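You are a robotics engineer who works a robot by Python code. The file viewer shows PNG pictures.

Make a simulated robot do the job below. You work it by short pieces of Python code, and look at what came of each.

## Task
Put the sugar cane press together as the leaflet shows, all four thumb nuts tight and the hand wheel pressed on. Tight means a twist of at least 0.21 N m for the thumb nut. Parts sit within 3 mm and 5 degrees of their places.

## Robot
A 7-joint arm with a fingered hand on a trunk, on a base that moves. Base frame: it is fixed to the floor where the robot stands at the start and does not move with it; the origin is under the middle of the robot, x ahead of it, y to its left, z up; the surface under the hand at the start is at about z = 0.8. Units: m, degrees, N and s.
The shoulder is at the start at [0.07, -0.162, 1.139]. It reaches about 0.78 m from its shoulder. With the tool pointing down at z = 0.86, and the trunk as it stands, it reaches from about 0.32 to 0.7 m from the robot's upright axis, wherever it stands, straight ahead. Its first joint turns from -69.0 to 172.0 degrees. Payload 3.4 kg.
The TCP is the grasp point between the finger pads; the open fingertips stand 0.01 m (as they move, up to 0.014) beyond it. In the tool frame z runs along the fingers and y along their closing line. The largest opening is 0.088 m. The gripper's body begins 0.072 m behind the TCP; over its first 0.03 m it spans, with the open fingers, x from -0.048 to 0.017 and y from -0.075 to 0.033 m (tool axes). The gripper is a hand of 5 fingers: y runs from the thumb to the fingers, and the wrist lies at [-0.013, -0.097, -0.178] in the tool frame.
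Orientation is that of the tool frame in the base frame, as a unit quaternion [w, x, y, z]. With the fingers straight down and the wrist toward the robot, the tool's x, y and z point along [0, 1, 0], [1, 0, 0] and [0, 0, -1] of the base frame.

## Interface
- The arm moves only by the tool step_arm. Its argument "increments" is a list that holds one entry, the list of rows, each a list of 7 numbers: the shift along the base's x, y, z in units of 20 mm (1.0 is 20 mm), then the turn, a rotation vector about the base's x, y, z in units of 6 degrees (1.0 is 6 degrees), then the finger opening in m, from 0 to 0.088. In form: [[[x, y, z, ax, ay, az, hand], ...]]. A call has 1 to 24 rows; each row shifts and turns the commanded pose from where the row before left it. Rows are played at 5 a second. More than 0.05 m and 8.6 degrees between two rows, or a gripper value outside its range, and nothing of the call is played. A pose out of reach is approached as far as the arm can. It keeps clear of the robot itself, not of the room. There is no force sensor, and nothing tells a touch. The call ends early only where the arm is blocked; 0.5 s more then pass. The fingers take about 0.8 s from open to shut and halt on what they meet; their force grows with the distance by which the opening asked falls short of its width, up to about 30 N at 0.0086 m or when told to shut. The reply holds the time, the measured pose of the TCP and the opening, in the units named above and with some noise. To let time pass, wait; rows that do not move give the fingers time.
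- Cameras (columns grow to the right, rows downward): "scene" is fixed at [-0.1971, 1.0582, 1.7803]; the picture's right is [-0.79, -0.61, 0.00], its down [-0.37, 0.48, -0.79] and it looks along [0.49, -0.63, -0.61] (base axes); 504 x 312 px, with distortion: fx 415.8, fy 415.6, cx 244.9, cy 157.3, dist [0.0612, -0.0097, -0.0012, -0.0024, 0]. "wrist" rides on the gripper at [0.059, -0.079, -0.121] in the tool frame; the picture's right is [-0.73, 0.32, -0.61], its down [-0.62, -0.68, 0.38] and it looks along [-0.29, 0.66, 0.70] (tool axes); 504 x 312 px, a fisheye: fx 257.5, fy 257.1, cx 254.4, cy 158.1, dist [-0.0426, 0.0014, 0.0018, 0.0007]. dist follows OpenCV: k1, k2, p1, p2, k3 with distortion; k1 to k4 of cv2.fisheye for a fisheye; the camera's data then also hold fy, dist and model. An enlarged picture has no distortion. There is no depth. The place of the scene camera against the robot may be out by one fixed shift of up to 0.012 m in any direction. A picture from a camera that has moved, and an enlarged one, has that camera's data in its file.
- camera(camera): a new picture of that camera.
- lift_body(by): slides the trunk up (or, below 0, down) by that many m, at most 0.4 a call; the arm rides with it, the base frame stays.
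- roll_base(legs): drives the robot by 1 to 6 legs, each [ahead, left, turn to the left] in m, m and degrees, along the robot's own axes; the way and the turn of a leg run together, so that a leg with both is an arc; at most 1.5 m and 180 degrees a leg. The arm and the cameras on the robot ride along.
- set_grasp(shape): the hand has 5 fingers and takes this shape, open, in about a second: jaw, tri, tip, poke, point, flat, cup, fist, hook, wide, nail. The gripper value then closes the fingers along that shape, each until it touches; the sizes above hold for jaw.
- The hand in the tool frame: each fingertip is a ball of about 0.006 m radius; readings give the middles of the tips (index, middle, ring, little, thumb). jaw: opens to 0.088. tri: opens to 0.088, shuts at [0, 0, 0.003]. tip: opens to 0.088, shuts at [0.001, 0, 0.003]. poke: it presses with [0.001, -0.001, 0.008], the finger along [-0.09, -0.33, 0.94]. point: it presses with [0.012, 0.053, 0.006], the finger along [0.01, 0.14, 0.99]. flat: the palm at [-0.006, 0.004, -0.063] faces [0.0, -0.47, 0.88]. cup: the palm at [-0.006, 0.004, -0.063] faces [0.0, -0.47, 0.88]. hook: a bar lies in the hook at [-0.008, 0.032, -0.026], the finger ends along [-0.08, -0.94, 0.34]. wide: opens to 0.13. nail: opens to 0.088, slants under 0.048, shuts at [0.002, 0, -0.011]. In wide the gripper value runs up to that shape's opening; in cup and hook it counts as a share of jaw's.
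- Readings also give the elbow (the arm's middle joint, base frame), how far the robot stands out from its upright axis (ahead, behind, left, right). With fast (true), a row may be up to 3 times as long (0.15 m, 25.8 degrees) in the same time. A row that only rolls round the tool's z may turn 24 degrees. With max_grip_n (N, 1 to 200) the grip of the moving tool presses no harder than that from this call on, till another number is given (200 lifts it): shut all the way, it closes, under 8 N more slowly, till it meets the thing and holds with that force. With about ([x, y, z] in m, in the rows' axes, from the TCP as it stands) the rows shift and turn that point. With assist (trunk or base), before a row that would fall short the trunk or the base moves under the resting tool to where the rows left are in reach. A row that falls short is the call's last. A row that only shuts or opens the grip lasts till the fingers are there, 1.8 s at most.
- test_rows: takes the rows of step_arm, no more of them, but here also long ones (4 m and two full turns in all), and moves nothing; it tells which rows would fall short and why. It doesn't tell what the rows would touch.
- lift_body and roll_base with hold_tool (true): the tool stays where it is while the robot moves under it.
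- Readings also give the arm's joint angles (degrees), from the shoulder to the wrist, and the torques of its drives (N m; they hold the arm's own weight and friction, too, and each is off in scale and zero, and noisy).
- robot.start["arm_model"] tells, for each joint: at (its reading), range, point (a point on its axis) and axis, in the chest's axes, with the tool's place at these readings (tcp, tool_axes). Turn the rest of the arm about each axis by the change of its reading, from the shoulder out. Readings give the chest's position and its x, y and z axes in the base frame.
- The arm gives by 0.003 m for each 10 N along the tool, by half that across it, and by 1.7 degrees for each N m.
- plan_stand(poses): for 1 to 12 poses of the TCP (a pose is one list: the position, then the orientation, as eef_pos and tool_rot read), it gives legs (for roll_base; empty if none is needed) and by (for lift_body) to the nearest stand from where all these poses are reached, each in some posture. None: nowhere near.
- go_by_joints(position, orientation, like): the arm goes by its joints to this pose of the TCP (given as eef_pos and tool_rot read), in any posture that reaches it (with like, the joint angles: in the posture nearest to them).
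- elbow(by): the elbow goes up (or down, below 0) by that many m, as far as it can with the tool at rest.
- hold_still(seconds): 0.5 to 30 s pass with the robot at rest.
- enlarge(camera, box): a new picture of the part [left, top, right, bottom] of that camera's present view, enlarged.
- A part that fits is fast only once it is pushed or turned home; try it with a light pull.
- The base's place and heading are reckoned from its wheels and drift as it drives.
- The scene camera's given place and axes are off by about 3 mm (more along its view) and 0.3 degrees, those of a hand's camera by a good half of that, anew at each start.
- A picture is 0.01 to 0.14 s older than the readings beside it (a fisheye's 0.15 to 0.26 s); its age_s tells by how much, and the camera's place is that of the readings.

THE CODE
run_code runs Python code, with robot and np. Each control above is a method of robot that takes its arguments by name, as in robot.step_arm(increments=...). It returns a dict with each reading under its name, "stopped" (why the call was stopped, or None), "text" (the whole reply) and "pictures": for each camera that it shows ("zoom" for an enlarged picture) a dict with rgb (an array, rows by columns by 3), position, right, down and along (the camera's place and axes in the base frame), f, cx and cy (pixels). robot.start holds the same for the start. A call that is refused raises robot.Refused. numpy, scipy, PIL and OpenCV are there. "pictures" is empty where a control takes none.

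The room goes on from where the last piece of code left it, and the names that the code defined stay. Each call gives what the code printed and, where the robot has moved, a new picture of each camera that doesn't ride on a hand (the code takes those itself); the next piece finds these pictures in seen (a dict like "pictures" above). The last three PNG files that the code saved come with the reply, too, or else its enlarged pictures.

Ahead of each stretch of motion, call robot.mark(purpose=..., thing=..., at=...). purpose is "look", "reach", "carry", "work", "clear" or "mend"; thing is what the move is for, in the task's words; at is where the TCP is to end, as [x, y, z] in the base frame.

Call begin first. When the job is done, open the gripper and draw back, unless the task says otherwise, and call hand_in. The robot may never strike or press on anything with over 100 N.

Request:
begin()

```text
The code runs in /workdir/runs/start0.
time_s: 0.0
eef_pos: [0.4698, -0.2822, 1.113]
tool_rot: [0.0, 0.707, 0.707, 0.001]
gripper_width: 0.0875
shape: jaw
fingertips: [[0.0046, 0.0488, 0.0019], [-0.009, 0.0506, 0.003], [-0.0227, 0.0503, 0.0], [-0.0358, 0.0478, -0.0163], [0.0003, -0.0498, 0.0007]]
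joint angles: [121.1, 71.4, -95.2, 113.3, -96.1, 80.9, -137.6]
joint torques: [7.38, -4.94, 5.33, -2.02, -0.32, -0.25, 0.15]
elbow: [0.1791, -0.4427, 1.2013]
trunk travel left (down, up): [-0.625, 0.315]
robot x, y, heading: [0.0015, -0.001, -0.2]
stands out: [0.534, 0.261, 0.261, 0.514]
chest position: [0.0005, -0.0022, 1.1378]
chest axes: [[1.0, 0.0, -0.0004], [0.0, 1.0, 0.0022], [0.0004, -0.0022, 1.0]]
at 0 s; pictures: scene
```

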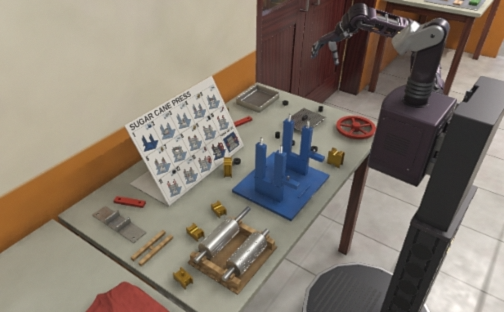

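```python
from PIL import Image
import json
def sv(p,name,scale=1):
    im=Image.fromarray(np.asarray(p['rgb']).astype(np.uint8))
    if scale!=1: im=im.resize((int(im.width*scale),int(im.height*scale)),Image.LANCZOS)
    im.save(name)
print(robot.start.keys())
print(robot.start['arm_model'])
print({k:v for k,v in robot.start['pictures']['scene'].items() if k!='rgb'})
r=robot.enlarge(camera='scene',box=[120,70,250,210]); print(r['pictures']['zoom']['rgb'].shape); sv(r['pictures']['zoom'],'a.png',2)
print({k:v for k,v in r['pictures']['zoom'].items() if k!='rgb'})
r=robot.enlarge(camera='scene',box=[220,70,390,230]); sv(r['pictures']['zoom'],'b.png',2)
r=robot.enlarge(camera='scene',box=[80,170,290,305]); sv(r['pictures']['zoom'],'c.png',2)
```

```text
dict_keys(['stopped', 'text', 'time_s', 'eef_pos', 'tool_rot', 'gripper_width', 'shape', 'fingertips', 'joint angles', 'joint torques', 'elbow', 'trunk travel left (down, up)', 'robot x, y, heading', 'stands out', 'chest position', 'chest axes', 'pictures', 'arm_model'])
{'at': [121.1, 71.4, -95.2, 113.3, -96.07, 80.88, -137.56], 'range': [[-66.0, 170.0], [-23.0, 147.0], [-147.0, 147.0], [2.0, 144.0], [-164.0, 164.0], [-81.0, 81.0], [-172.0, 172.0]], 'point': [[0.0695, -0.0927, 0.0002], [0.0695, -0.1592, 0.0004], [0.0949, -0.247, 0.0158], [0.1783, -0.4428, 0.0636], [0.2516, -0.4083, 0.0985], [0.3718, -0.2898, 0.1536], [0.4049, -0.2899, 0.1097]], 'axis': [[0.0, -1.0, 0.0022], [0.5169, -0.0018, -0.856], [0.2731, -0.9474, 0.1669], [-0.4413, 0.0308, 0.8968], [0.677, 0.6674, 0.3102], [-0.539, 0.7367, -0.4084], [0.6021, -0.0021, -0.7984]], 'slides': [False, False, False, False, False, False, False], 'tcp': [0.4688, -0.2777, -0.0242], 'tool_axes': [[-0.0002, 1.0, -0.0028], [1.0, 0.0002, 0.0003], [0.0003, -0.0028, -1.0]]}
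{'position': array([-0.1971,  1.0582,  1.7803]), 'right': array([-0.7895, -0.6138,  0.    ]), 'down': array([-0.3749,  0.4822, -0.7918]), 'along': array([ 0.486 , -0.6251, -0.6108]), 'f': 415.8, 'cx': 244.9, 'cy': 157.3, 'fy': 415.6, 'dist': array([ 0.0612, -0.0097, -0.0012, -0.0024,  0.    ]), 'model': 'radial', 'age_s': 0.027}
(313, 504, 3)
{'position': array([-0.1971,  1.0582,  1.7803]), 'right': array([-0.7895, -0.6138,  0.    ]), 'down': array([-0.3749,  0.4822, -0.7918]), 'along': array([ 0.486 , -0.6251, -0.6108]), 'f': 930.2, 'cx': 384.8, 'cy': 194.6, 'age_s': 0.027}
at 0 s; pictures: a.png, b.png, c.png
```

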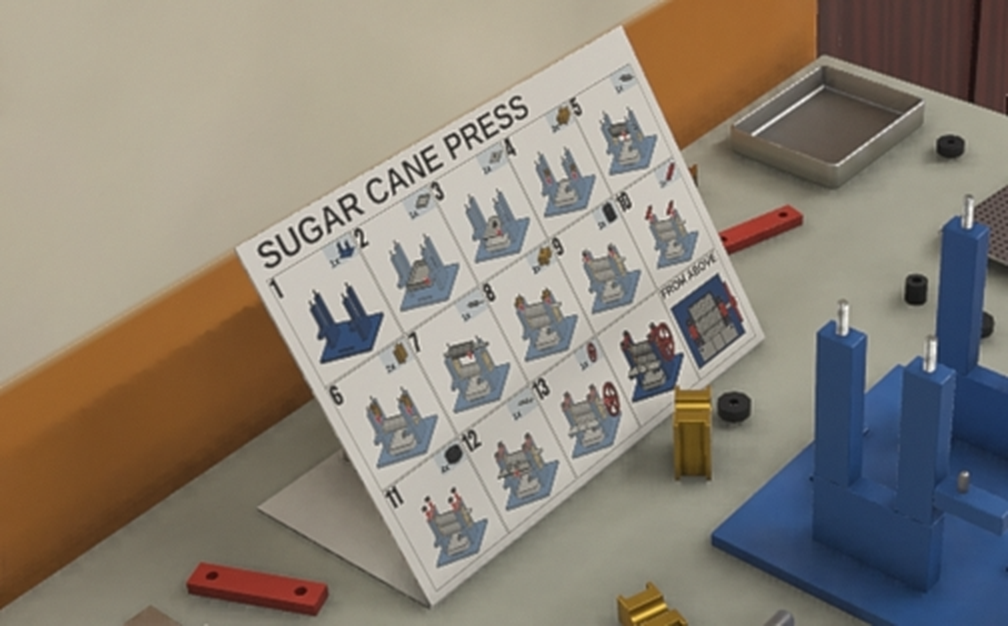

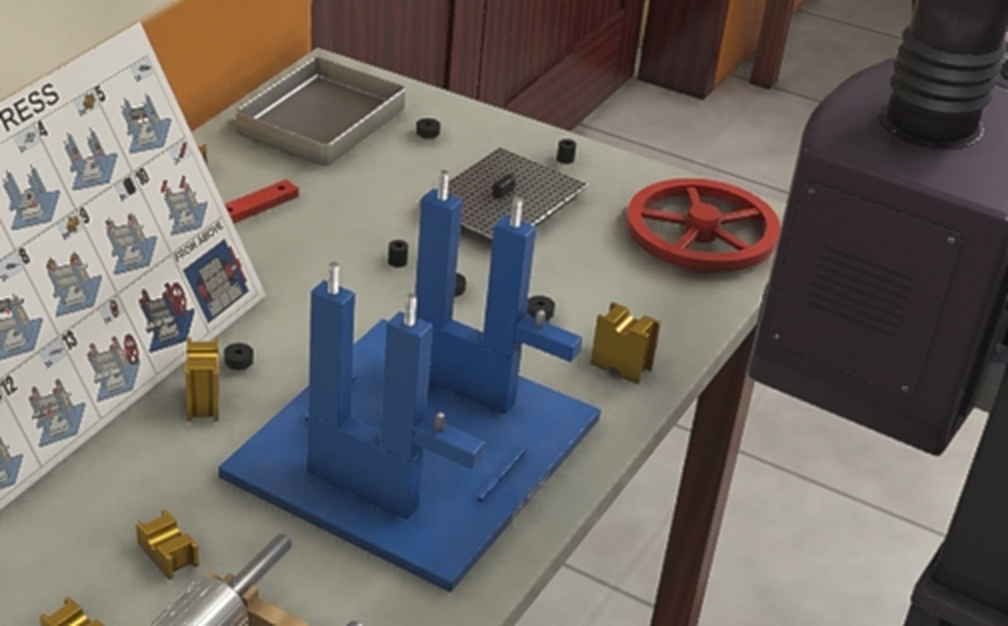

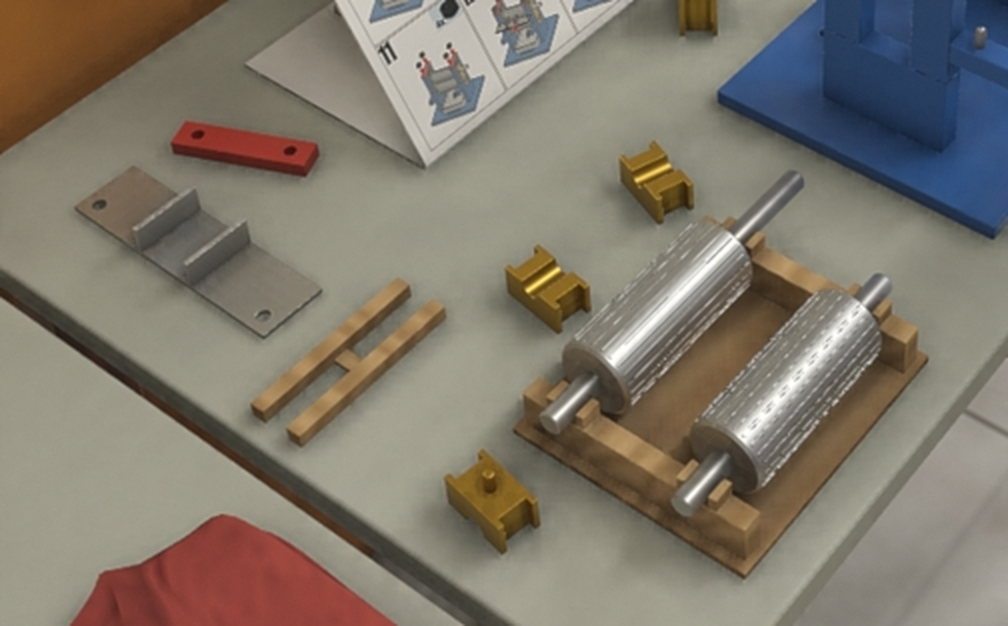

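```python
import cv2
def zoom(box,cam='scene'):
    r=robot.enlarge(camera=cam,box=[float(b) for b in box]); return r['pictures']['zoom']
def z6(cx,cy,w=84,cam='scene'):
    h=w*312/504
    return zoom([cx-w/2,cy-h/2,cx+w/2,cy+h/2],cam)
# build a mosaic of scene at 6x in undistorted pinhole coords
def mosaic(cam,x0,y0,x1,y1,S=6,n=1):
    base=robot.camera(camera=cam)['pictures'][cam]
    F=base['f']*S
    acc=np.zeros((int((y1-y0)*S),int((x1-x0)*S),3)); wt=np.zeros(acc.shape[:2])
    ox=(base['cx']-x0)*S; oy=(base['cy']-y0)*S
    for cy in np.arange(y0+24,y1+20,44):
        for cx in np.arange(x0+38,x1+34,72):
            cxx=min(max(cx,42),504-42); cyy=min(max(cy,26),312-26)
            for k in range(n):
                p=z6(cxx,cyy,84,cam)
                R=np.array([p['right'],p['down'],p['along']]); R0=np.array([base['right'],base['down'],base['along']])
                K=np.array([[p['f'],0,p['cx']],[0,p['f'],p['cy']],[0,0,1]]); K0=np.array([[F,0,ox],[0,F,oy],[0,0,1]])
                H=K0@R0@R.T@np.linalg.inv(K)
                w=np.zeros(p['rgb'].shape[:2],np.float32); w[3:-3,3:-3]=1
                ww=cv2.warpPerspective(w,H,(acc.shape[1],acc.shape[0]))
                acc+=cv2.warpPerspective(p['rgb'].astype(np.float32),H,(acc.shape[1],acc.shape[0]),flags=cv2.INTER_CUBIC)*ww[...,None]; wt+=ww
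    img=np.clip(acc/np.maximum(wt,1e-6)[...,None],0,255).astype(np.uint8)
    return dict(rgb=img,position=base['position'],right=base['right'],down=base['down'],along=base['along'],f=F,cx=ox,cy=oy)
M0=mosaic('scene',60,66,400,312,n=2)
sv(M0,'m0.png')
print(M0['rgb'].shape,M0['cx'],M0['cy'],M0['f'])
```

```text
(1476, 2040, 3) 1109.4 547.8000000000001 2494.8
at 0 s; pictures: none, as the robot has not moved
```

View /workdir/runs/start0/m0.png

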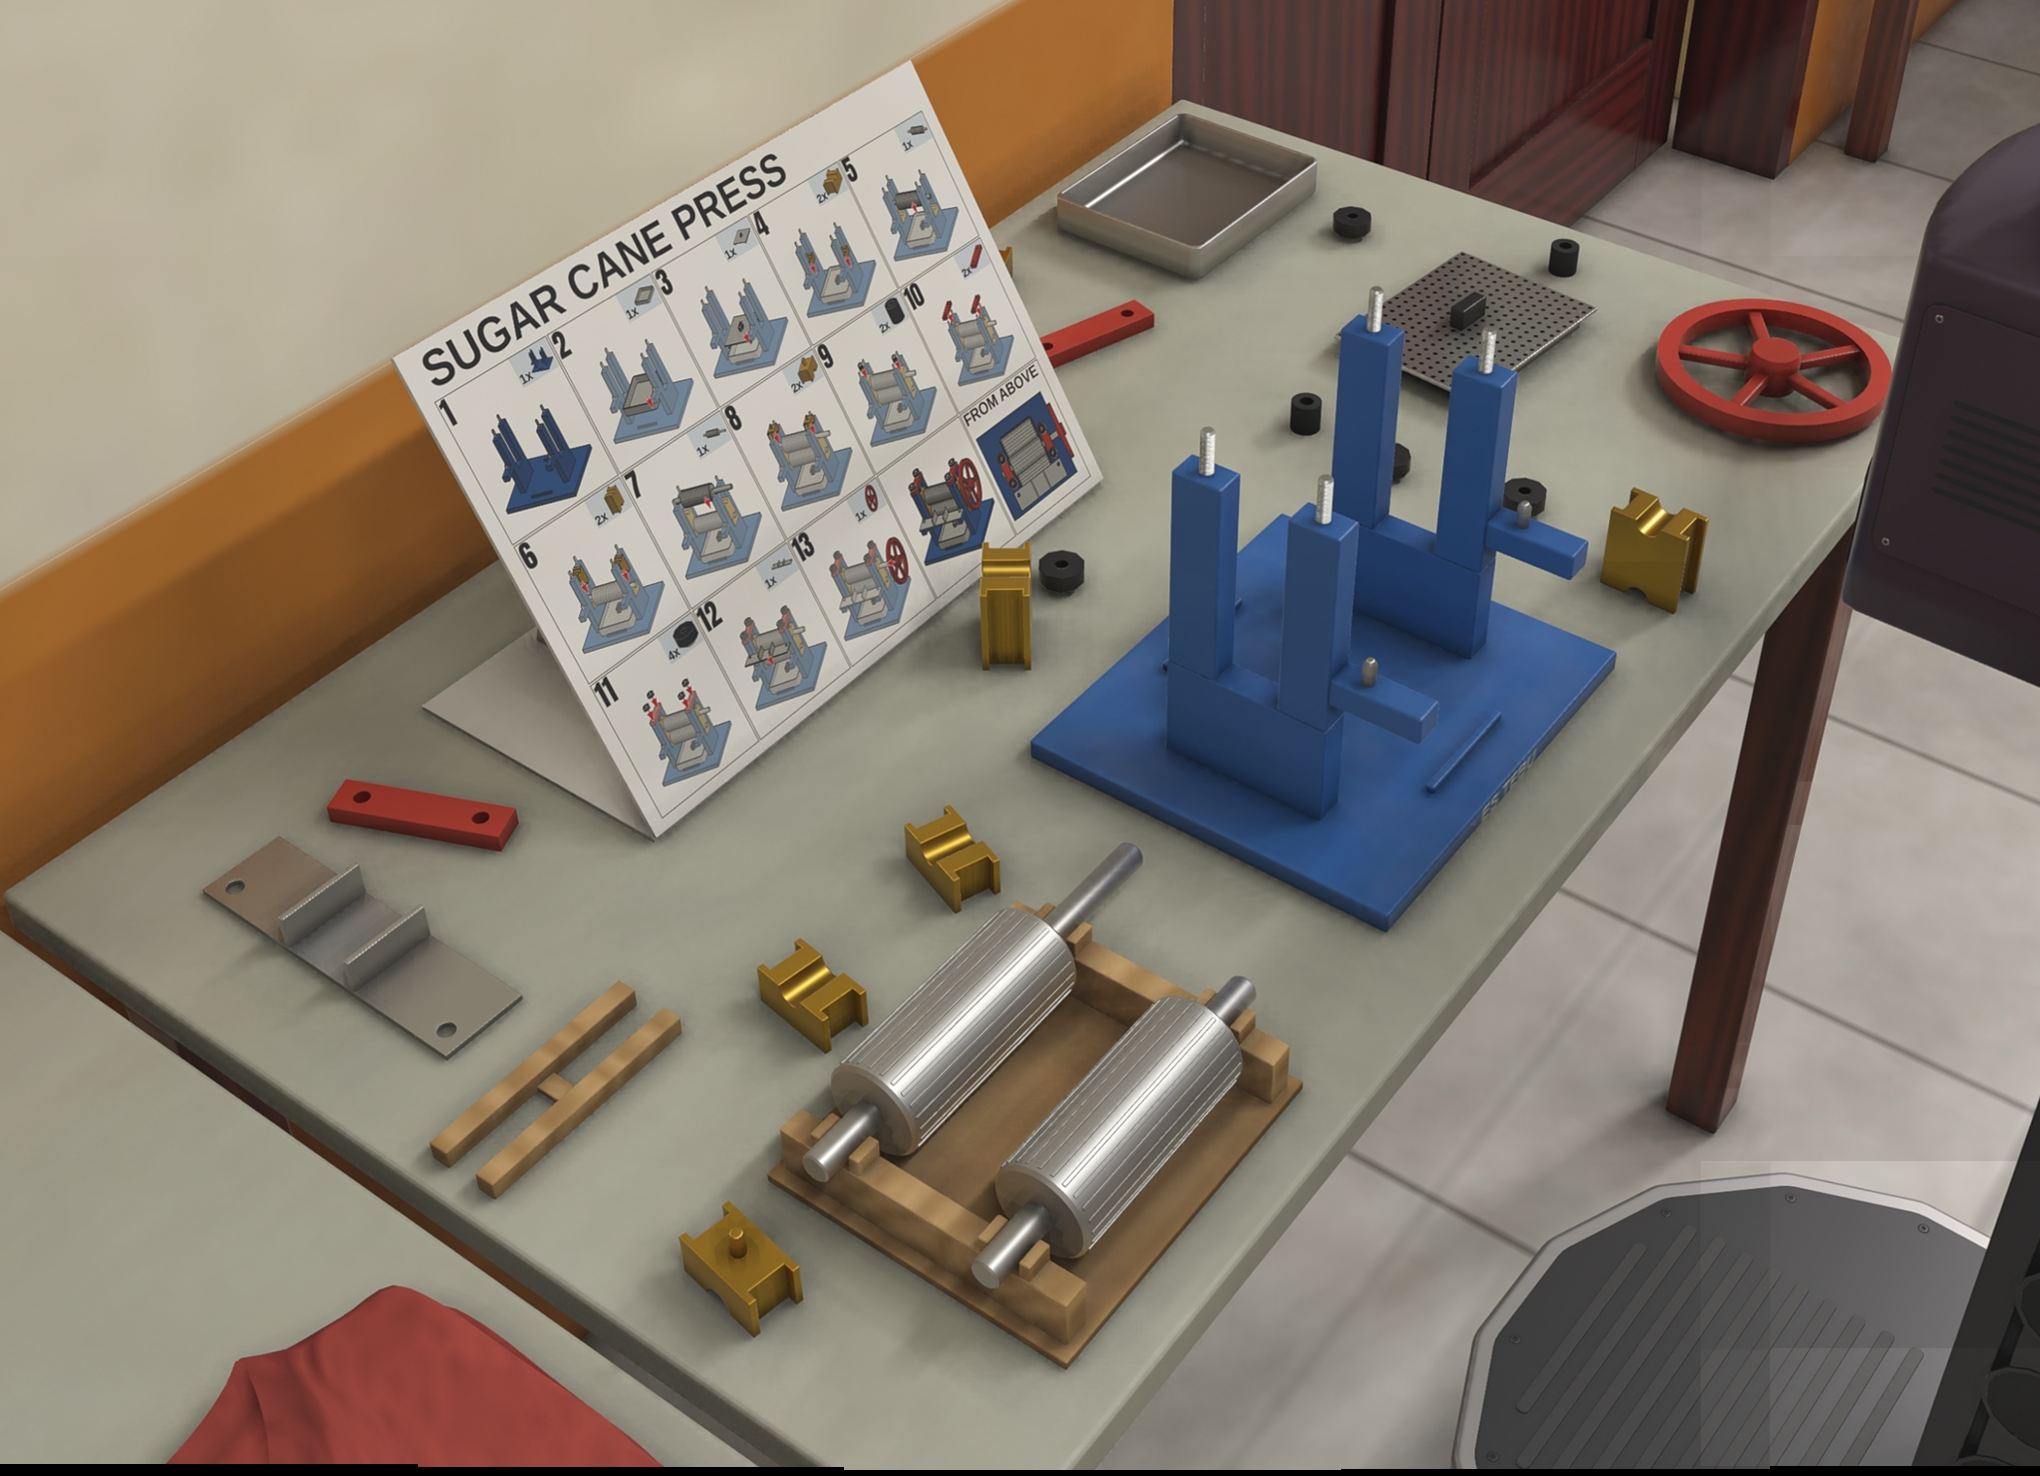

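```python
src=np.float32([[393,357],[912,62],[1101,478],[655,836]])
dst=np.float32([[0,0],[2000,0],[2000,1400],[0,1400]])
L=cv2.warpPerspective(M0['rgb'],cv2.getPerspectiveTransform(src,dst),(2000,1400),flags=cv2.INTER_CUBIC)
Image.fromarray(L).save('leaf.png')
r=robot.camera(camera='wrist'); W0=r['pictures']['wrist']; sv(W0,'w.png',2)
print({k:v for k,v in W0.items() if k!='rgb'})
```

```text
{'position': array([ 0.3894, -0.2238,  1.2344]), 'right': array([ 0.3247, -0.7267,  0.6054]), 'down': array([-0.681 , -0.6237, -0.3836]), 'along': array([ 0.6563, -0.2877, -0.6975]), 'f': 257.5, 'cx': 254.4, 'cy': 158.1, 'fy': 257.1, 'dist': array([-0.0426,  0.0014,  0.0018,  0.0007]), 'model': 'fisheye', 'age_s': 0.209}
at 0 s; pictures: leaf.png, w.png
```

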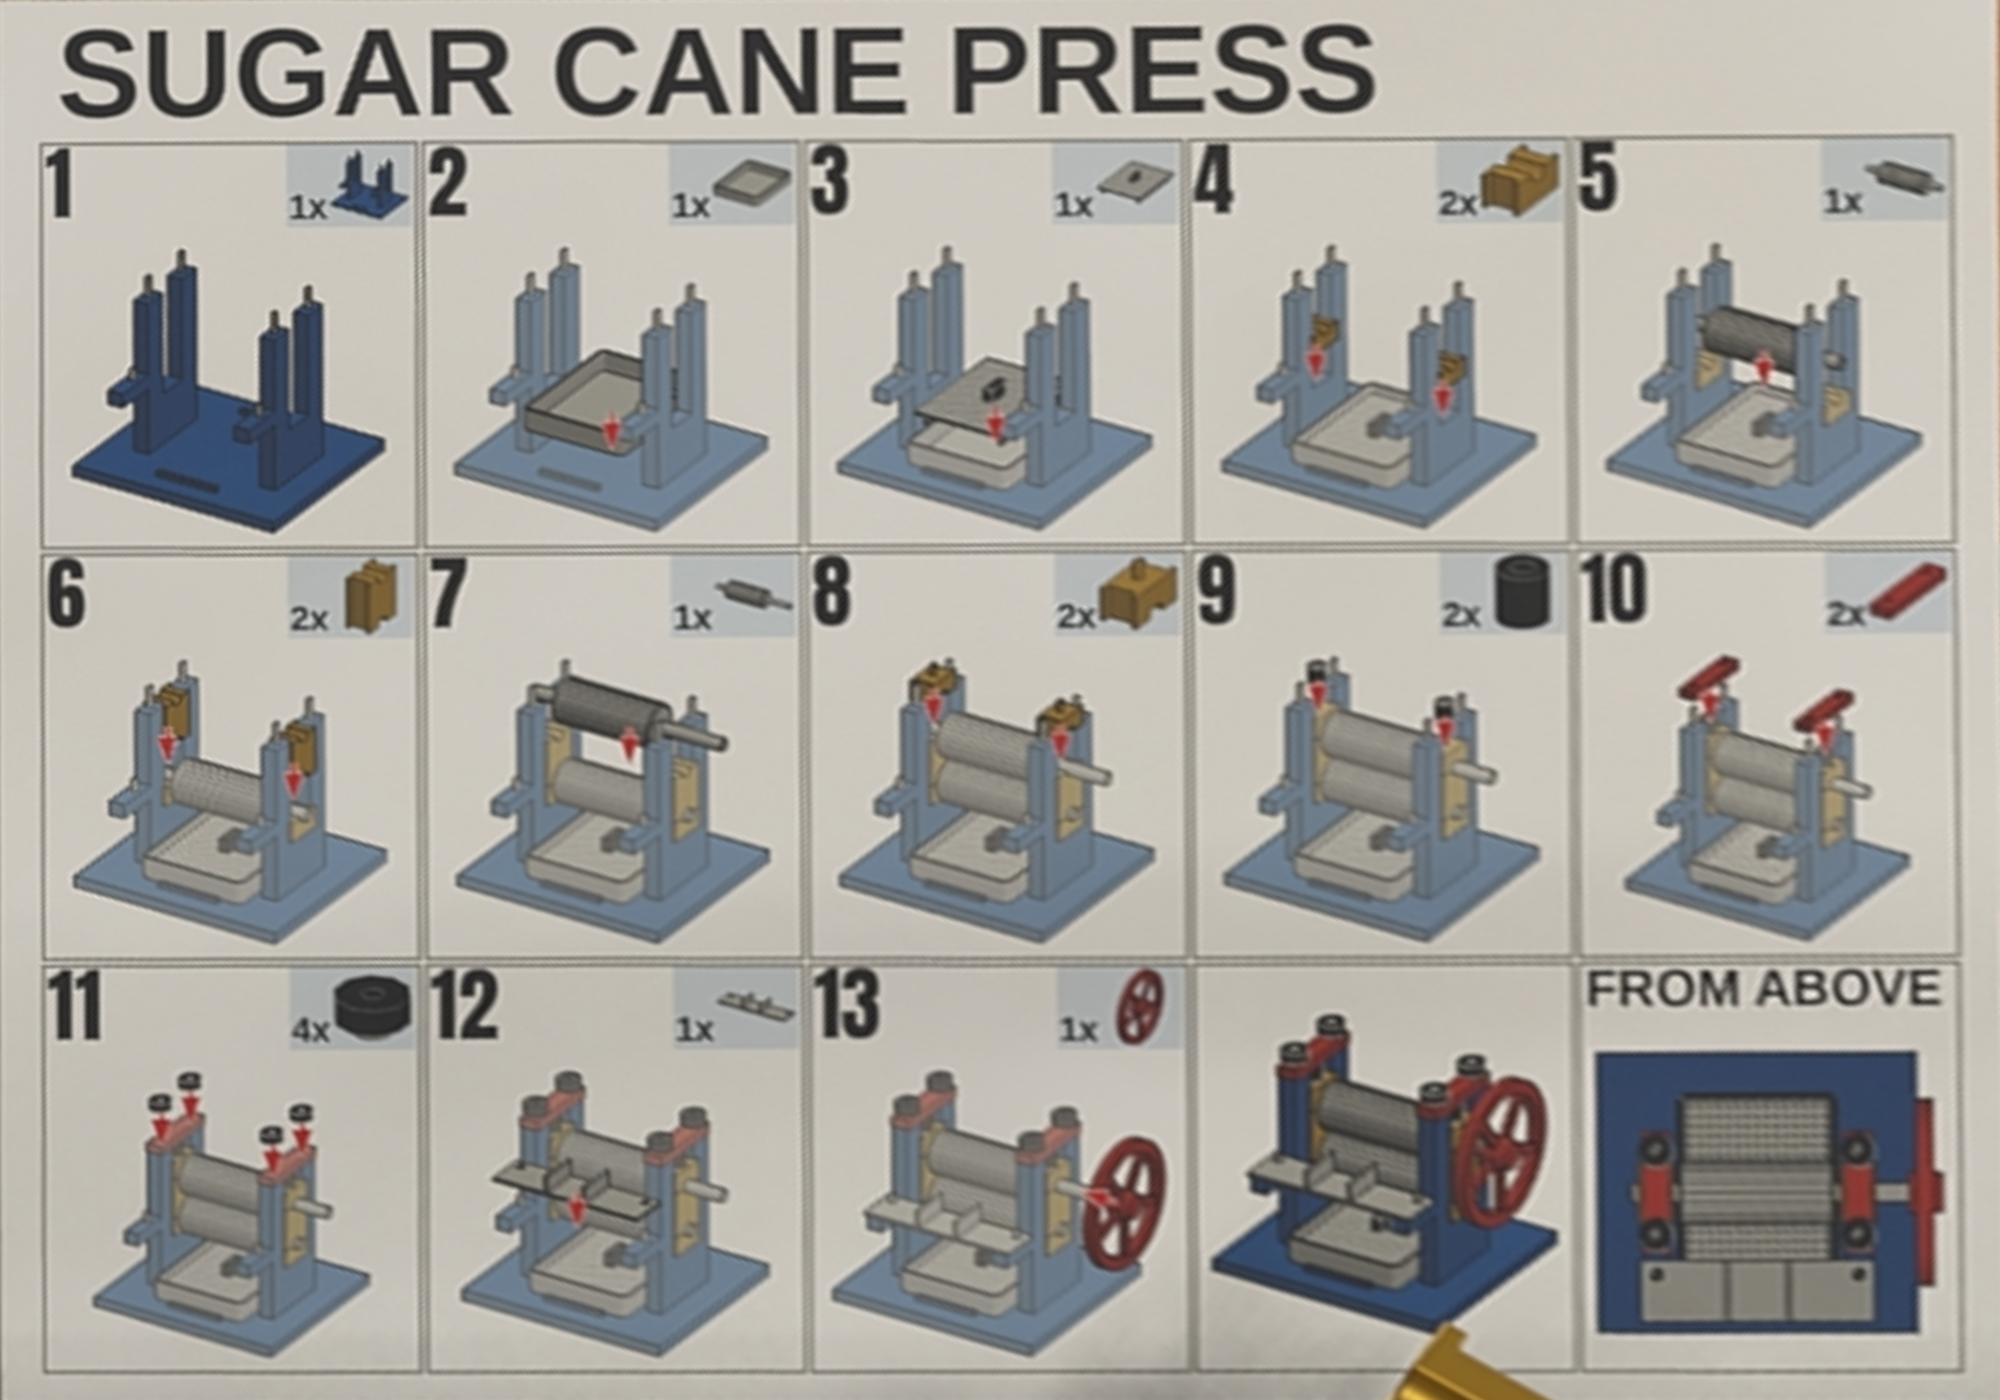

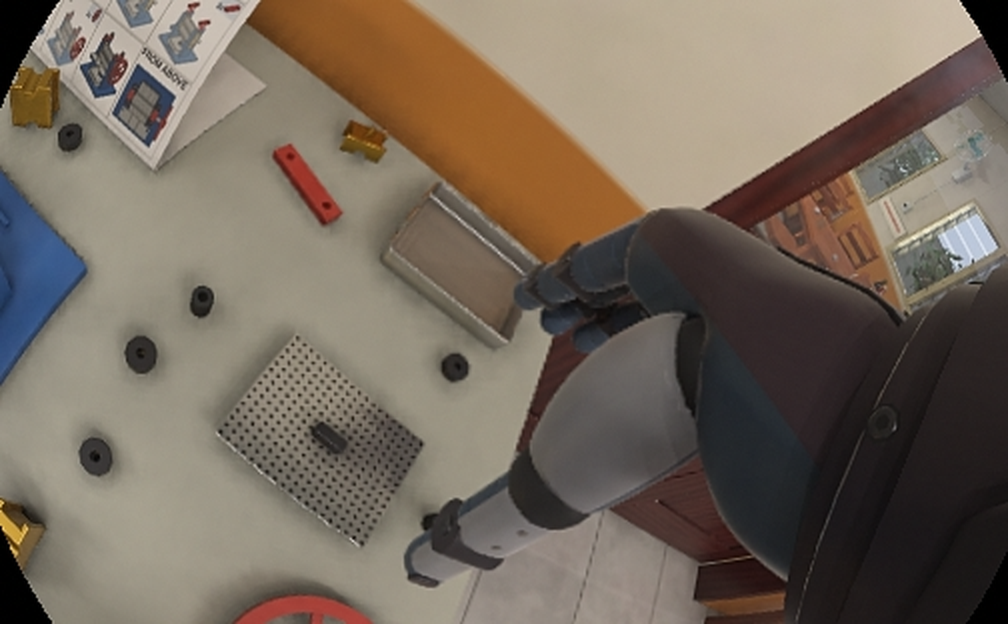

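View /workdir/runs/start0/leaf.png

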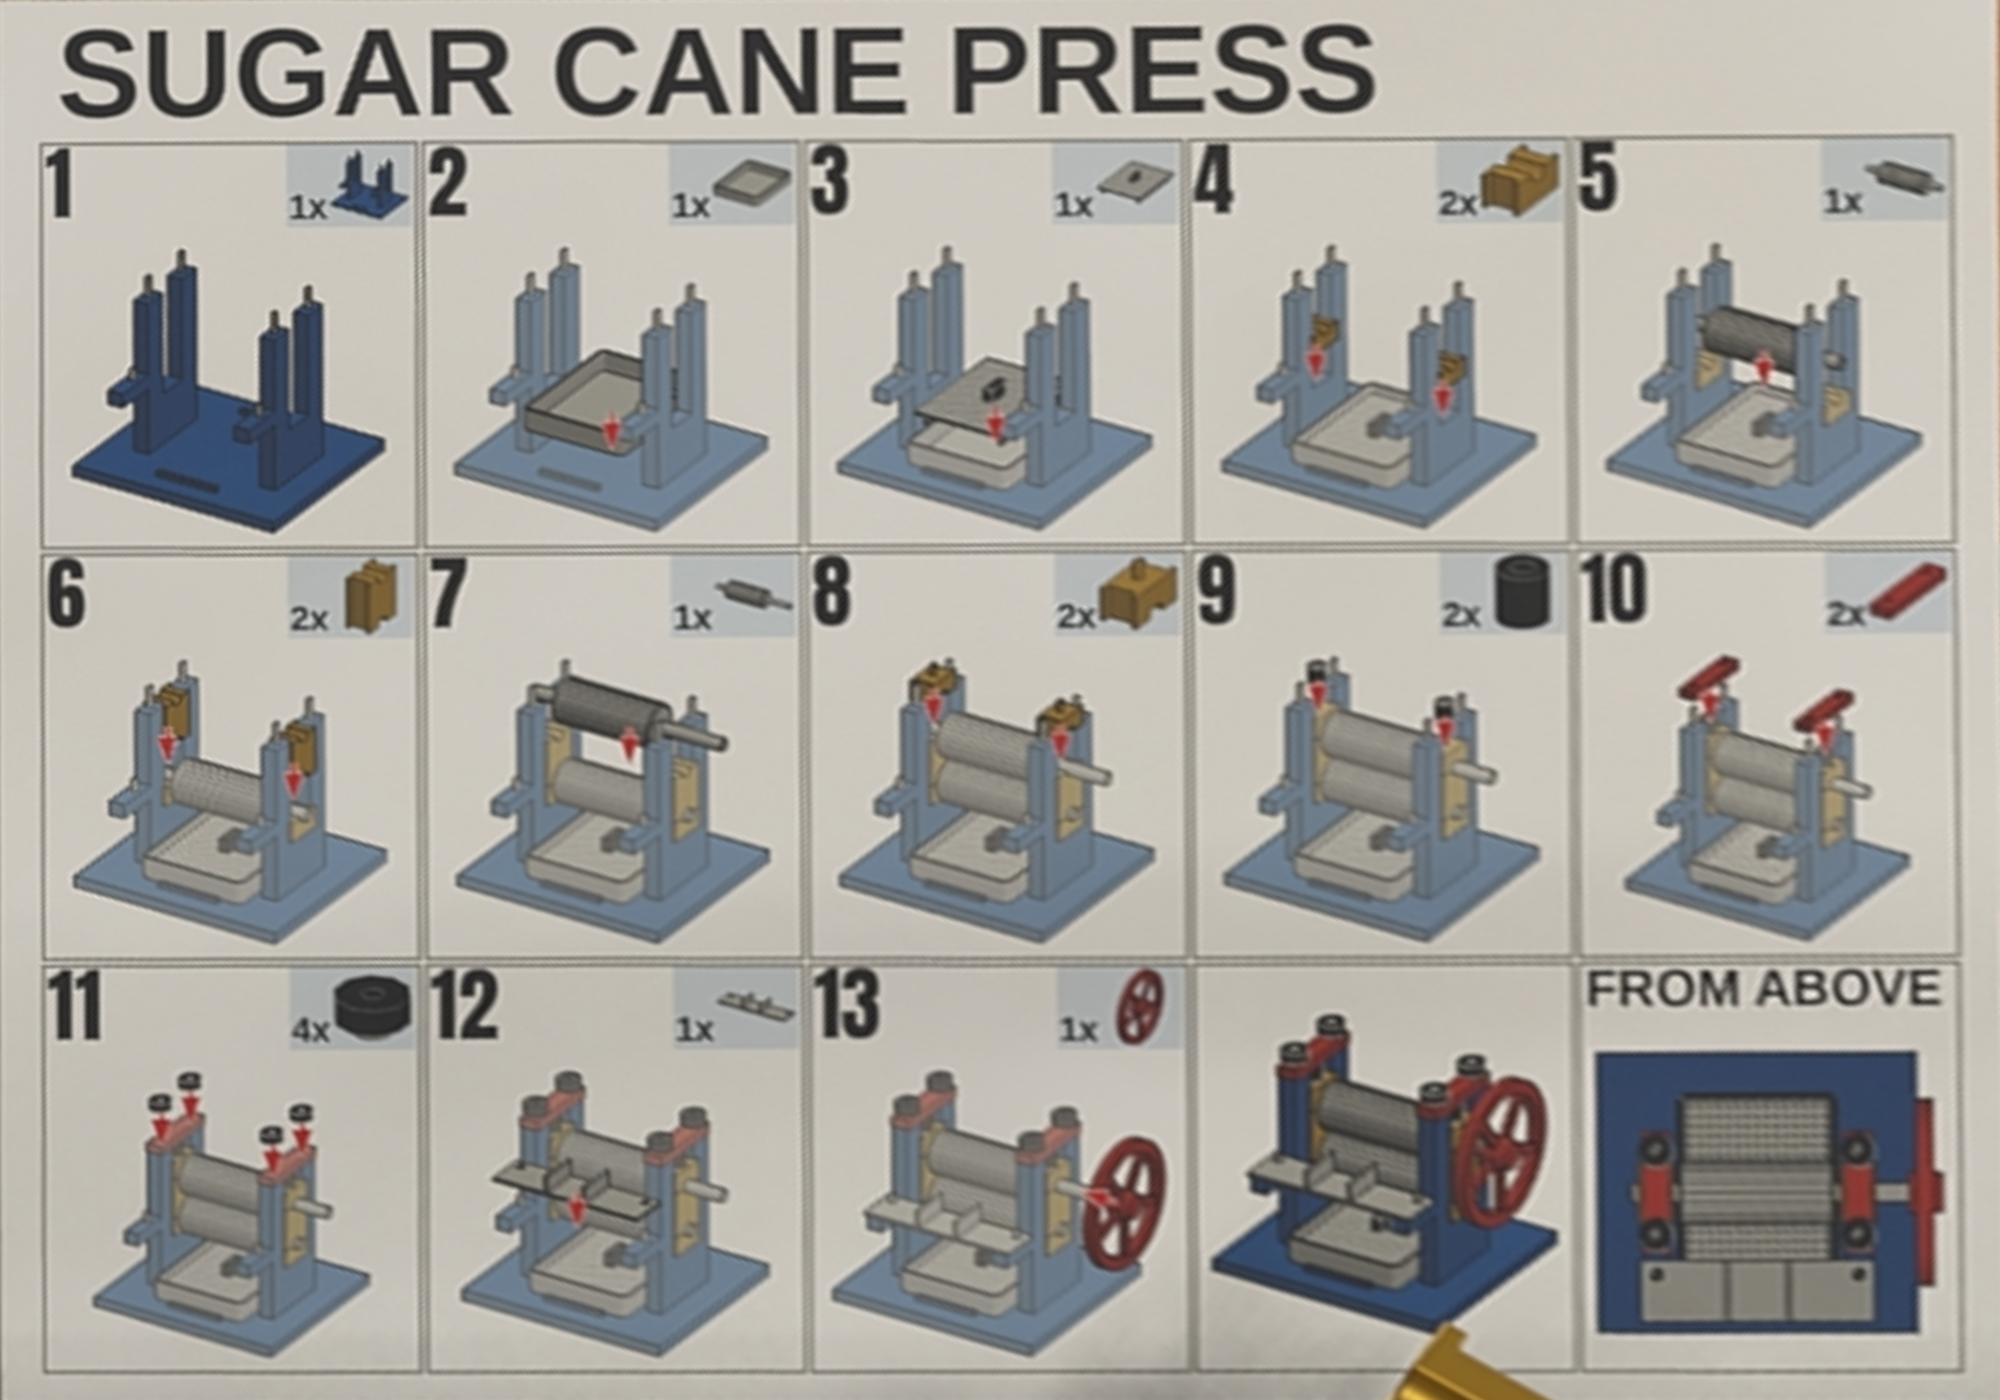

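```python
from scipy.spatial.transform import Rotation as Rot
from scipy.optimize import least_squares
import time, pickle
np.set_printoptions(precision=4,suppress=True,linewidth=160)
A=np.array
def unit(v): v=np.asarray(v,float); return v/np.linalg.norm(v)
def camR(p):
    R=np.array([p['right'],p['down'],p['along']],float); u,s,vt=np.linalg.svd(R); return u@vt
def proj(p,X):
    X=np.atleast_2d(np.asarray(X,float)); c=(X-p['position'])@camR(p).T
    m=p.get('model')
    if m=='fisheye':
        r=np.hypot(c[:,0],c[:,1]); th=np.arctan2(r,c[:,2]); k=p['dist']
        td=th*(1+k[0]*th**2+k[1]*th**4+k[2]*th**6+k[3]*th**8)
        x=c[:,0]/r*td; y=c[:,1]/r*td
    else:
        x=c[:,0]/c[:,2]; y=c[:,1]/c[:,2]
        if m=='radial':
            k=p['dist']; r2=x*x+y*y; g=1+k[0]*r2+k[1]*r2*r2
            x,y=x*g+2*k[2]*x*y+k[3]*(r2+2*x*x), y*g+k[2]*(r2+2*y*y)+2*k[3]*x*y
    return np.stack([p['f']*x+p['cx'],p.get('fy',p['f'])*y+p['cy']],1)
def ray(p,uv):
    x=(uv[0]-p['cx'])/p['f']; y=(uv[1]-p['cy'])/p.get('fy',p['f'])
    if p.get('model')=='fisheye':
        td=np.hypot(x,y); th=td; k=p['dist']
        for i in range(10): th=td/(1+k[0]*th**2+k[1]*th**4+k[2]*th**6+k[3]*th**8)
        d=A([x/td*np.sin(th),y/td*np.sin(th),np.cos(th)])
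    else: d=A([x,y,1.])
    return unit(camR(p).T@d)
def onz(p,uv,z):
    d=ray(p,uv); return p['position']+d*(z-p['position'][2])/d[2]
def tri(obs):
    M=np.zeros((3,3)); b=np.zeros(3)
    for p,uv in obs:
        d=ray(p,uv); P=np.eye(3)-np.outer(d,d); M+=P; b+=P@p['position']
    X=np.linalg.solve(M,b)
    return X,[round(float(np.linalg.norm(np.cross(X-p['position'],ray(p,uv))))*1000,1) for p,uv in obs]
r=robot.enlarge(camera='wrist',box=[60,110,144,162]); p=r['pictures']['zoom']; print({k:v for k,v in p.items() if k!='rgb'}); sv(p,'a.png',1)
r=robot.enlarge(camera='wrist',box=[150,70,318,174]); p=r['pictures']['zoom']; print({k:v for k,v in p.items() if k!='rgb'}); sv(p,'b.png',2)
print(r['text'])
```

```text
{'position': array([ 0.3894, -0.2238,  1.2344]), 'right': array([ 0.3247, -0.7267,  0.6054]), 'down': array([-0.681 , -0.6237, -0.3836]), 'along': array([ 0.6563, -0.2877, -0.6975]), 'f': 941.9, 'cx': 938.5, 'cy': 359.0, 'age_s': 0.209}
{'position': array([ 0.3894, -0.2238,  1.2344]), 'right': array([ 0.3247, -0.7267,  0.6054]), 'down': array([-0.681 , -0.6237, -0.3836]), 'along': array([ 0.6563, -0.2877, -0.6975]), 'f': 699.9, 'cx': 318.4, 'cy': 363.3, 'age_s': 0.209}
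2.72 times; it has an f, cx and cy of its own
at 0 s; pictures: a.png, b.png
```

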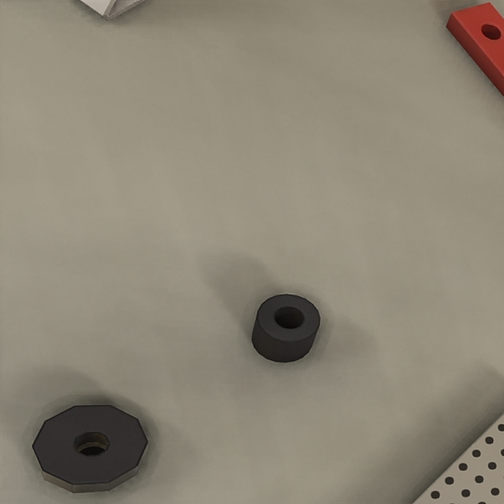

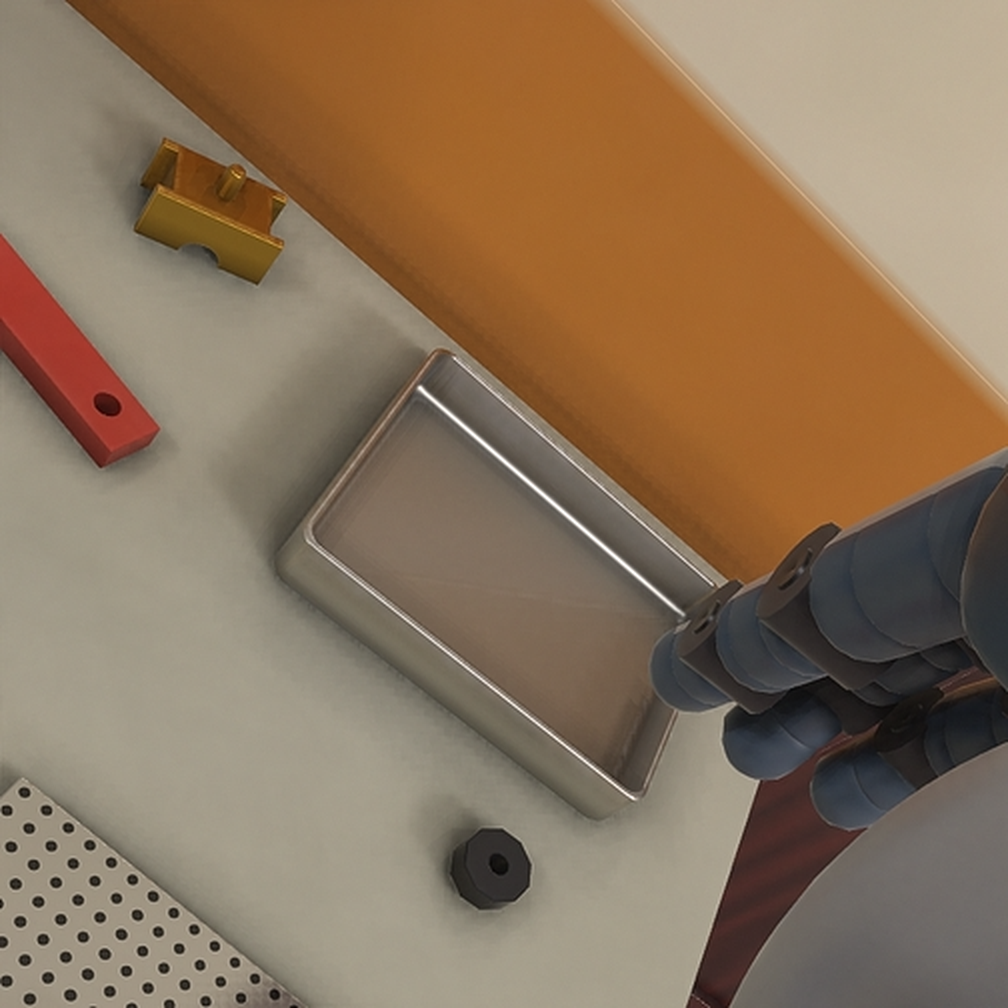

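```python
def Kof(p): return A([[p['f'],0,p['cx']],[0,p.get('fy',p['f']),p['cy']],[0,0,1.]])
def vcam(cam,target,f=1500,W=900,H=700,up=(0,0,1),maxtiles=40,along=None,base=None):
    """pinhole view from camera `cam` centred on target, filled from enlargements"""
    base=robot.camera(camera=cam)['pictures'][cam]
    C=A(base['position'],float); z=unit(A(target,float)-C) if along is None else unit(along)
    x=unit(np.cross(z,up)); y=np.cross(z,x)
    v=dict(position=C,right=x,down=y,along=z,f=float(f),cx=W/2,cy=H/2,cam=cam,raw=base)
    if along is not None:
        uv=proj(v,target)[0]; v['cx']+=W/2-uv[0]; v['cy']+=H/2-uv[1]
    Rv=camR(v); Kv=Kof(v)
    gx,gy=np.meshgrid(np.arange(4,W,8),np.arange(4,H,8))
    D=np.stack([(gx-v['cx'])/f,(gy-v['cy'])/f,np.ones_like(gx,float)],-1).reshape(-1,3)@Rv
    uv=proj(base,C+D); ok=(uv[:,0]>1)&(uv[:,0]<503)&(uv[:,1]>1)&(uv[:,1]<311)
    ca=(D@camR(base)[2])/np.linalg.norm(D,axis=1); ok&=ca>0.45
    acc=np.zeros((H,W,3),np.float32); wt=np.zeros((H,W),np.float32)
    todo=ok.copy(); n=0
    fz=min(f*1.1,base['f']*6)
    while todo.any() and n<maxtiles:
        i=np.where(todo)[0]; 
        if cam=='scene': bw=504*base['f']/fz; bh=bw*312/504
        else: bw=bh=504*base['f']/fz*0.92
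        bw=min(bw,300); bh=min(bh,300)
        U=uv[i]; top=U[:,1].min(); s=U[U[:,1]<top+bh*0.85]; left=s[:,0].min(); top=s[s[:,0]<left+bw*0.85][:,1].min()
        l=np.clip(left-bw*0.06,0,504-bw); t=np.clip(top-bh*0.06,0,312-bh)
        try: p=zoom([l,t,l+bw,t+bh],cam)
        except Exception as e:
            print('zoom fail',e); todo&=~((uv[:,0]>=l)&(uv[:,0]<=l+bw)&(uv[:,1]>=t)&(uv[:,1]<=t+bh)); n+=1; continue
        Hm=Kv@Rv@camR(p).T@np.linalg.inv(Kof(p))
        h,w=p['rgb'].shape[:2]
        wx=np.minimum(np.arange(w),np.arange(w)[::-1]); wy=np.minimum(np.arange(h),np.arange(h)[::-1])
        wm=np.clip((np.minimum(wx[None],wy[:,None])-1.5)/30,0,1).astype(np.float32)
        ww=cv2.warpPerspective(wm,Hm,(W,H))
        acc+=cv2.warpPerspective(p['rgb'].astype(np.float32),Hm,(W,H),flags=cv2.INTER_CUBIC)*ww[...,None]; wt+=ww
        before=todo.sum()
        todo&=~(wt[gy,gx].ravel()>0.05)
        todo&=~((uv[:,0]>=l+bw*.03)&(uv[:,0]<=l+bw*.9)&(uv[:,1]>=t+bh*.03)&(uv[:,1]<=t+bh*.9))
        if todo.sum()==before: todo[i[np.argmin(uv[i,1])]]=False
        n+=1
    v['rgb']=np.clip(acc/np.maximum(wt,1e-6)[...,None],0,255).astype(np.uint8); v['n']=n
    return v
def show(v,name,pts=None,lines=None,grid=0,gamma=1.0,crop=None,scale=1):
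    im=v['rgb']
    if gamma!=1: im=(255*(im/255.)**gamma).astype(np.uint8)
    x0=y0=0
    if crop is not None:
        x0,y0,x1,y1=[int(c) for c in crop]; im=im[y0:y1,x0:x1]
    if scale!=1: im=cv2.resize(im,None,fx=scale,fy=scale,interpolation=cv2.INTER_CUBIC)
    im=np.ascontiguousarray(im).copy()
    T=lambda uv:(np.asarray(uv)-[x0,y0]+0.5)*scale-0.5
    if grid:
        for gx in range((x0//grid+1)*grid,x0+int(im.shape[1]/scale),grid):
            u=int(T([gx,0])[0]); cv2.line(im,(u,0),(u,8),(255,255,0),1); cv2.putText(im,str(gx),(u+2,20),0,0.4,(255,255,0),1)
        for gy in range((y0//grid+1)*grid,y0+int(im.shape[0]/scale),grid):
            u=int(T([0,gy])[1]); cv2.line(im,(0,u),(8,u),(255,255,0),1); cv2.putText(im,str(gy),(10,u+4),0,0.4,(255,255,0),1)
    if lines is not None:
        for k,Ln in enumerate(lines):
            col=(0,255,0)
            if isinstance(Ln,tuple): Ln,col=Ln
            uv=T(proj(v,Ln)); cv2.polylines(im,[np.int32(np.clip(uv,-1e4,1e4)*16)],False,col,1,cv2.LINE_AA,4)
    if pts is not None:
        for uv in T(proj(v,pts)): cv2.circle(im,tuple(np.int32(uv*16)),3*16,(255,0,255),1,cv2.LINE_AA,4)
    if name: Image.fromarray(im).save(name)
    return im
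t=time.time()
V0=vcam('wrist',[0.62,-0.2,0.8],f=1100,W=1500,H=1300,along=[0.3,0,-1],up=(1,0,0),maxtiles=60); print(V0['n'],time.time()-t)
show(V0,'v0.png')
```

```text
9 7.0459535121917725
at 0 s; pictures: v0.png
```

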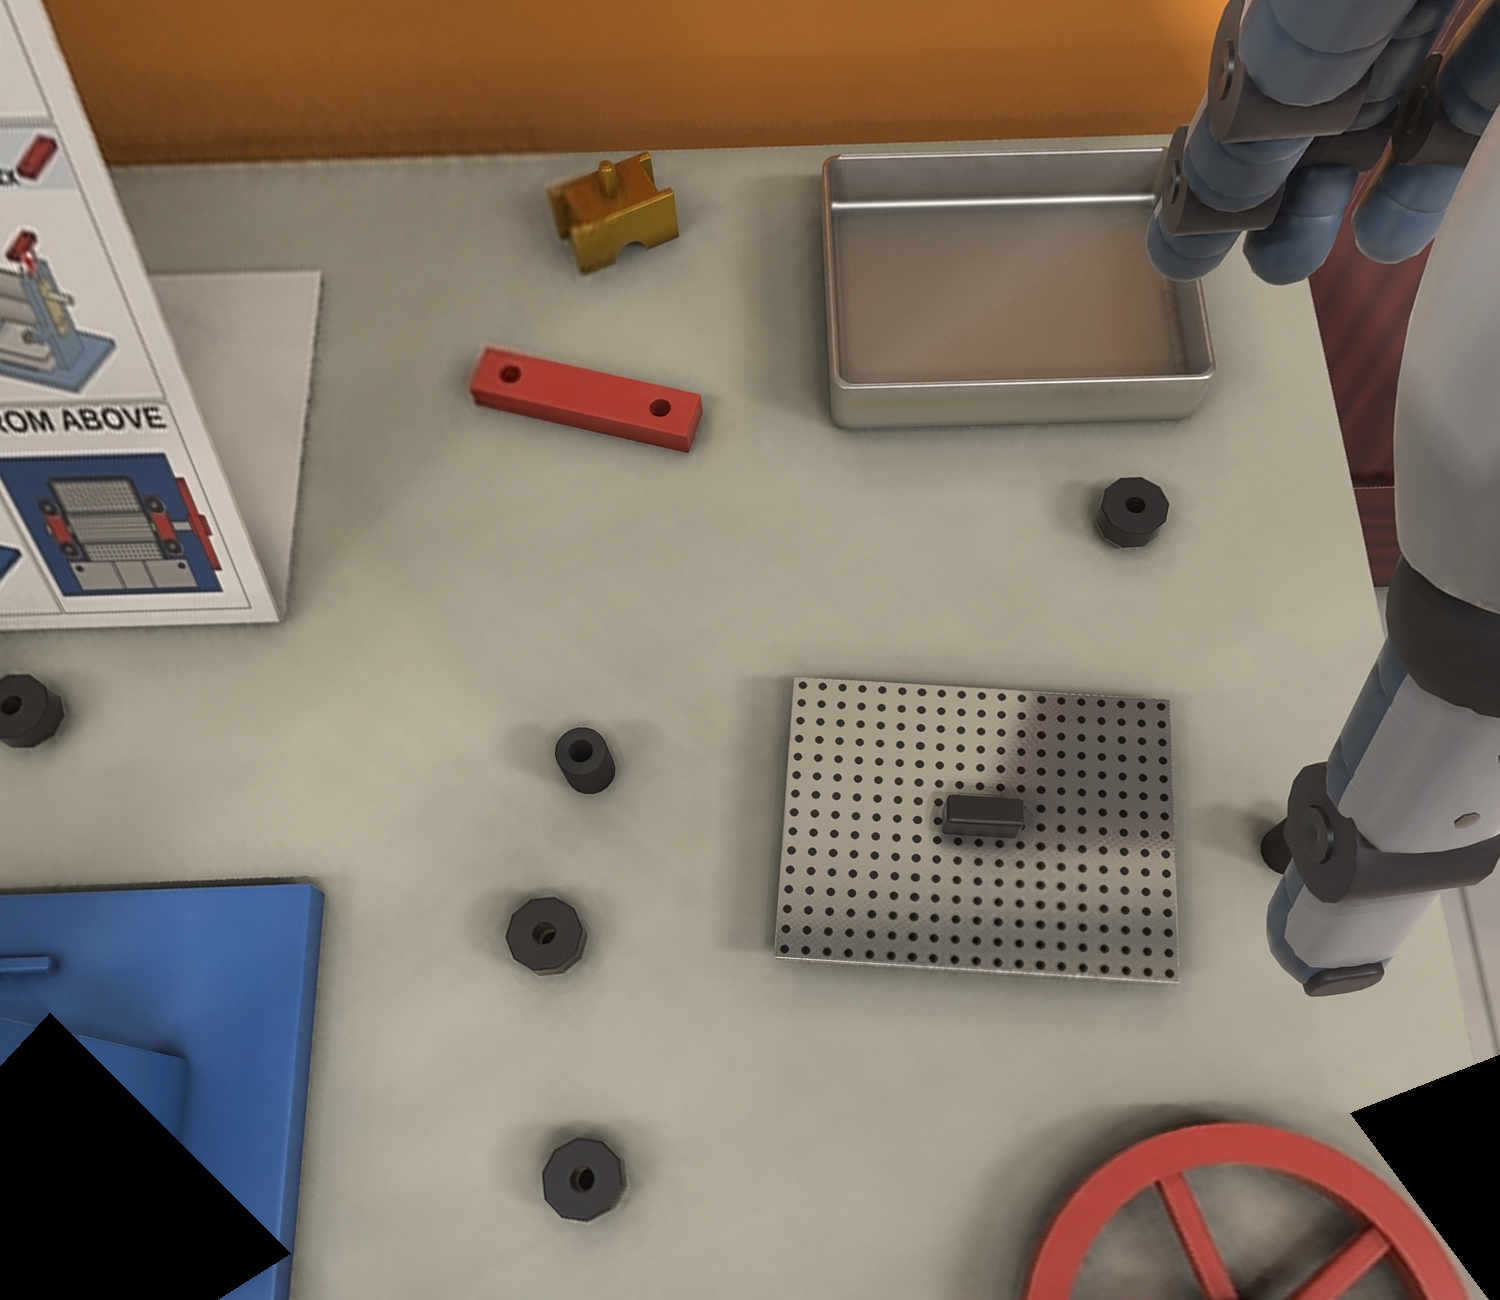

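```python
pairs={'nutA':((1352,215),(1135,505)),'buf1':((1306,400),(580,750)),'nutD':((1061,565),(10,705)),'nutC':((1524,490),(582,1179)),
'barhole R':((1127,313),(660,408)),'sieve far right':((1462,253),(1169,700)),'sieve near right':((1596,310),(1179,982)),
'leaf corner':((1101,480),(283,622)),'base corner':((1283,515),(311,885)),'bar corner':((1154,318),(690,437)),'tray rim near left':((1196,248),(838,381)),'tray rim far left':((1060,197),(827,159))}
for k,(a,b) in pairs.items(): print(k,*tri([(M0,a),(V0,b)]))
for k,a in {'base LB':(1031,745),'base LF':(1386,917),'base RF':(1615,654),'base RB':(1283,515)}.items(): print(k,onz(M0,a,0.81))
for k,a in {'tab far left':(5,893),'tab far right':(1183,100),'leaf':(655,838),'f1':(1090,1430),'f2':(1860,495)}.items(): print(k,onz(M0,a,0.80))
show(M0,'a.png',crop=[1000,250,1750,950],scale=2,grid=50)
```

```text
nutA [ 0.6789 -0.3686  0.8187] [1.4, 1.4]
buf1 [ 0.5615 -0.1338  0.8232] [1.3, 1.3]
nutD [0.584  0.1046 0.8172] [1.4, 1.4]
nutC [ 0.3954 -0.1429  0.8162] [1.1, 1.1]
barhole R [ 0.7335 -0.1582  0.8143] [1.2, 1.2]
sieve far right [ 0.5863 -0.376   0.8157] [2.1, 2.1]
sieve near right [ 0.4686 -0.3697  0.8133] [1.5, 1.5]
leaf corner [0.6304 0.004  0.8042] [0.9, 0.9]
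base corner [ 0.5074 -0.0282  0.8131] [1.8, 1.8]
bar corner [ 0.7203 -0.1719  0.8093] [2.3, 2.3]
tray rim near left [ 0.7319 -0.2387  0.832 ] [2.0, 2.0]
tray rim far left [ 0.8567 -0.2344  0.8334] [1.9, 1.9]
base LB [0.4962 0.2402 0.81  ]
base LF [0.2601 0.2294 0.81  ]
base RF [ 0.2697 -0.0393  0.81  ]
base RB [ 0.5075 -0.0313  0.81  ]
tab far left [0.8693 0.6681 0.8   ]
tab far right [ 0.9115 -0.4682  0.8   ]
leaf [0.6204 0.4205 0.8   ]
f1 [0.1986 0.5632 0.8   ]
f2 [ 0.226 -0.295  0.8  ]
at 0 s; pictures: a.png
```

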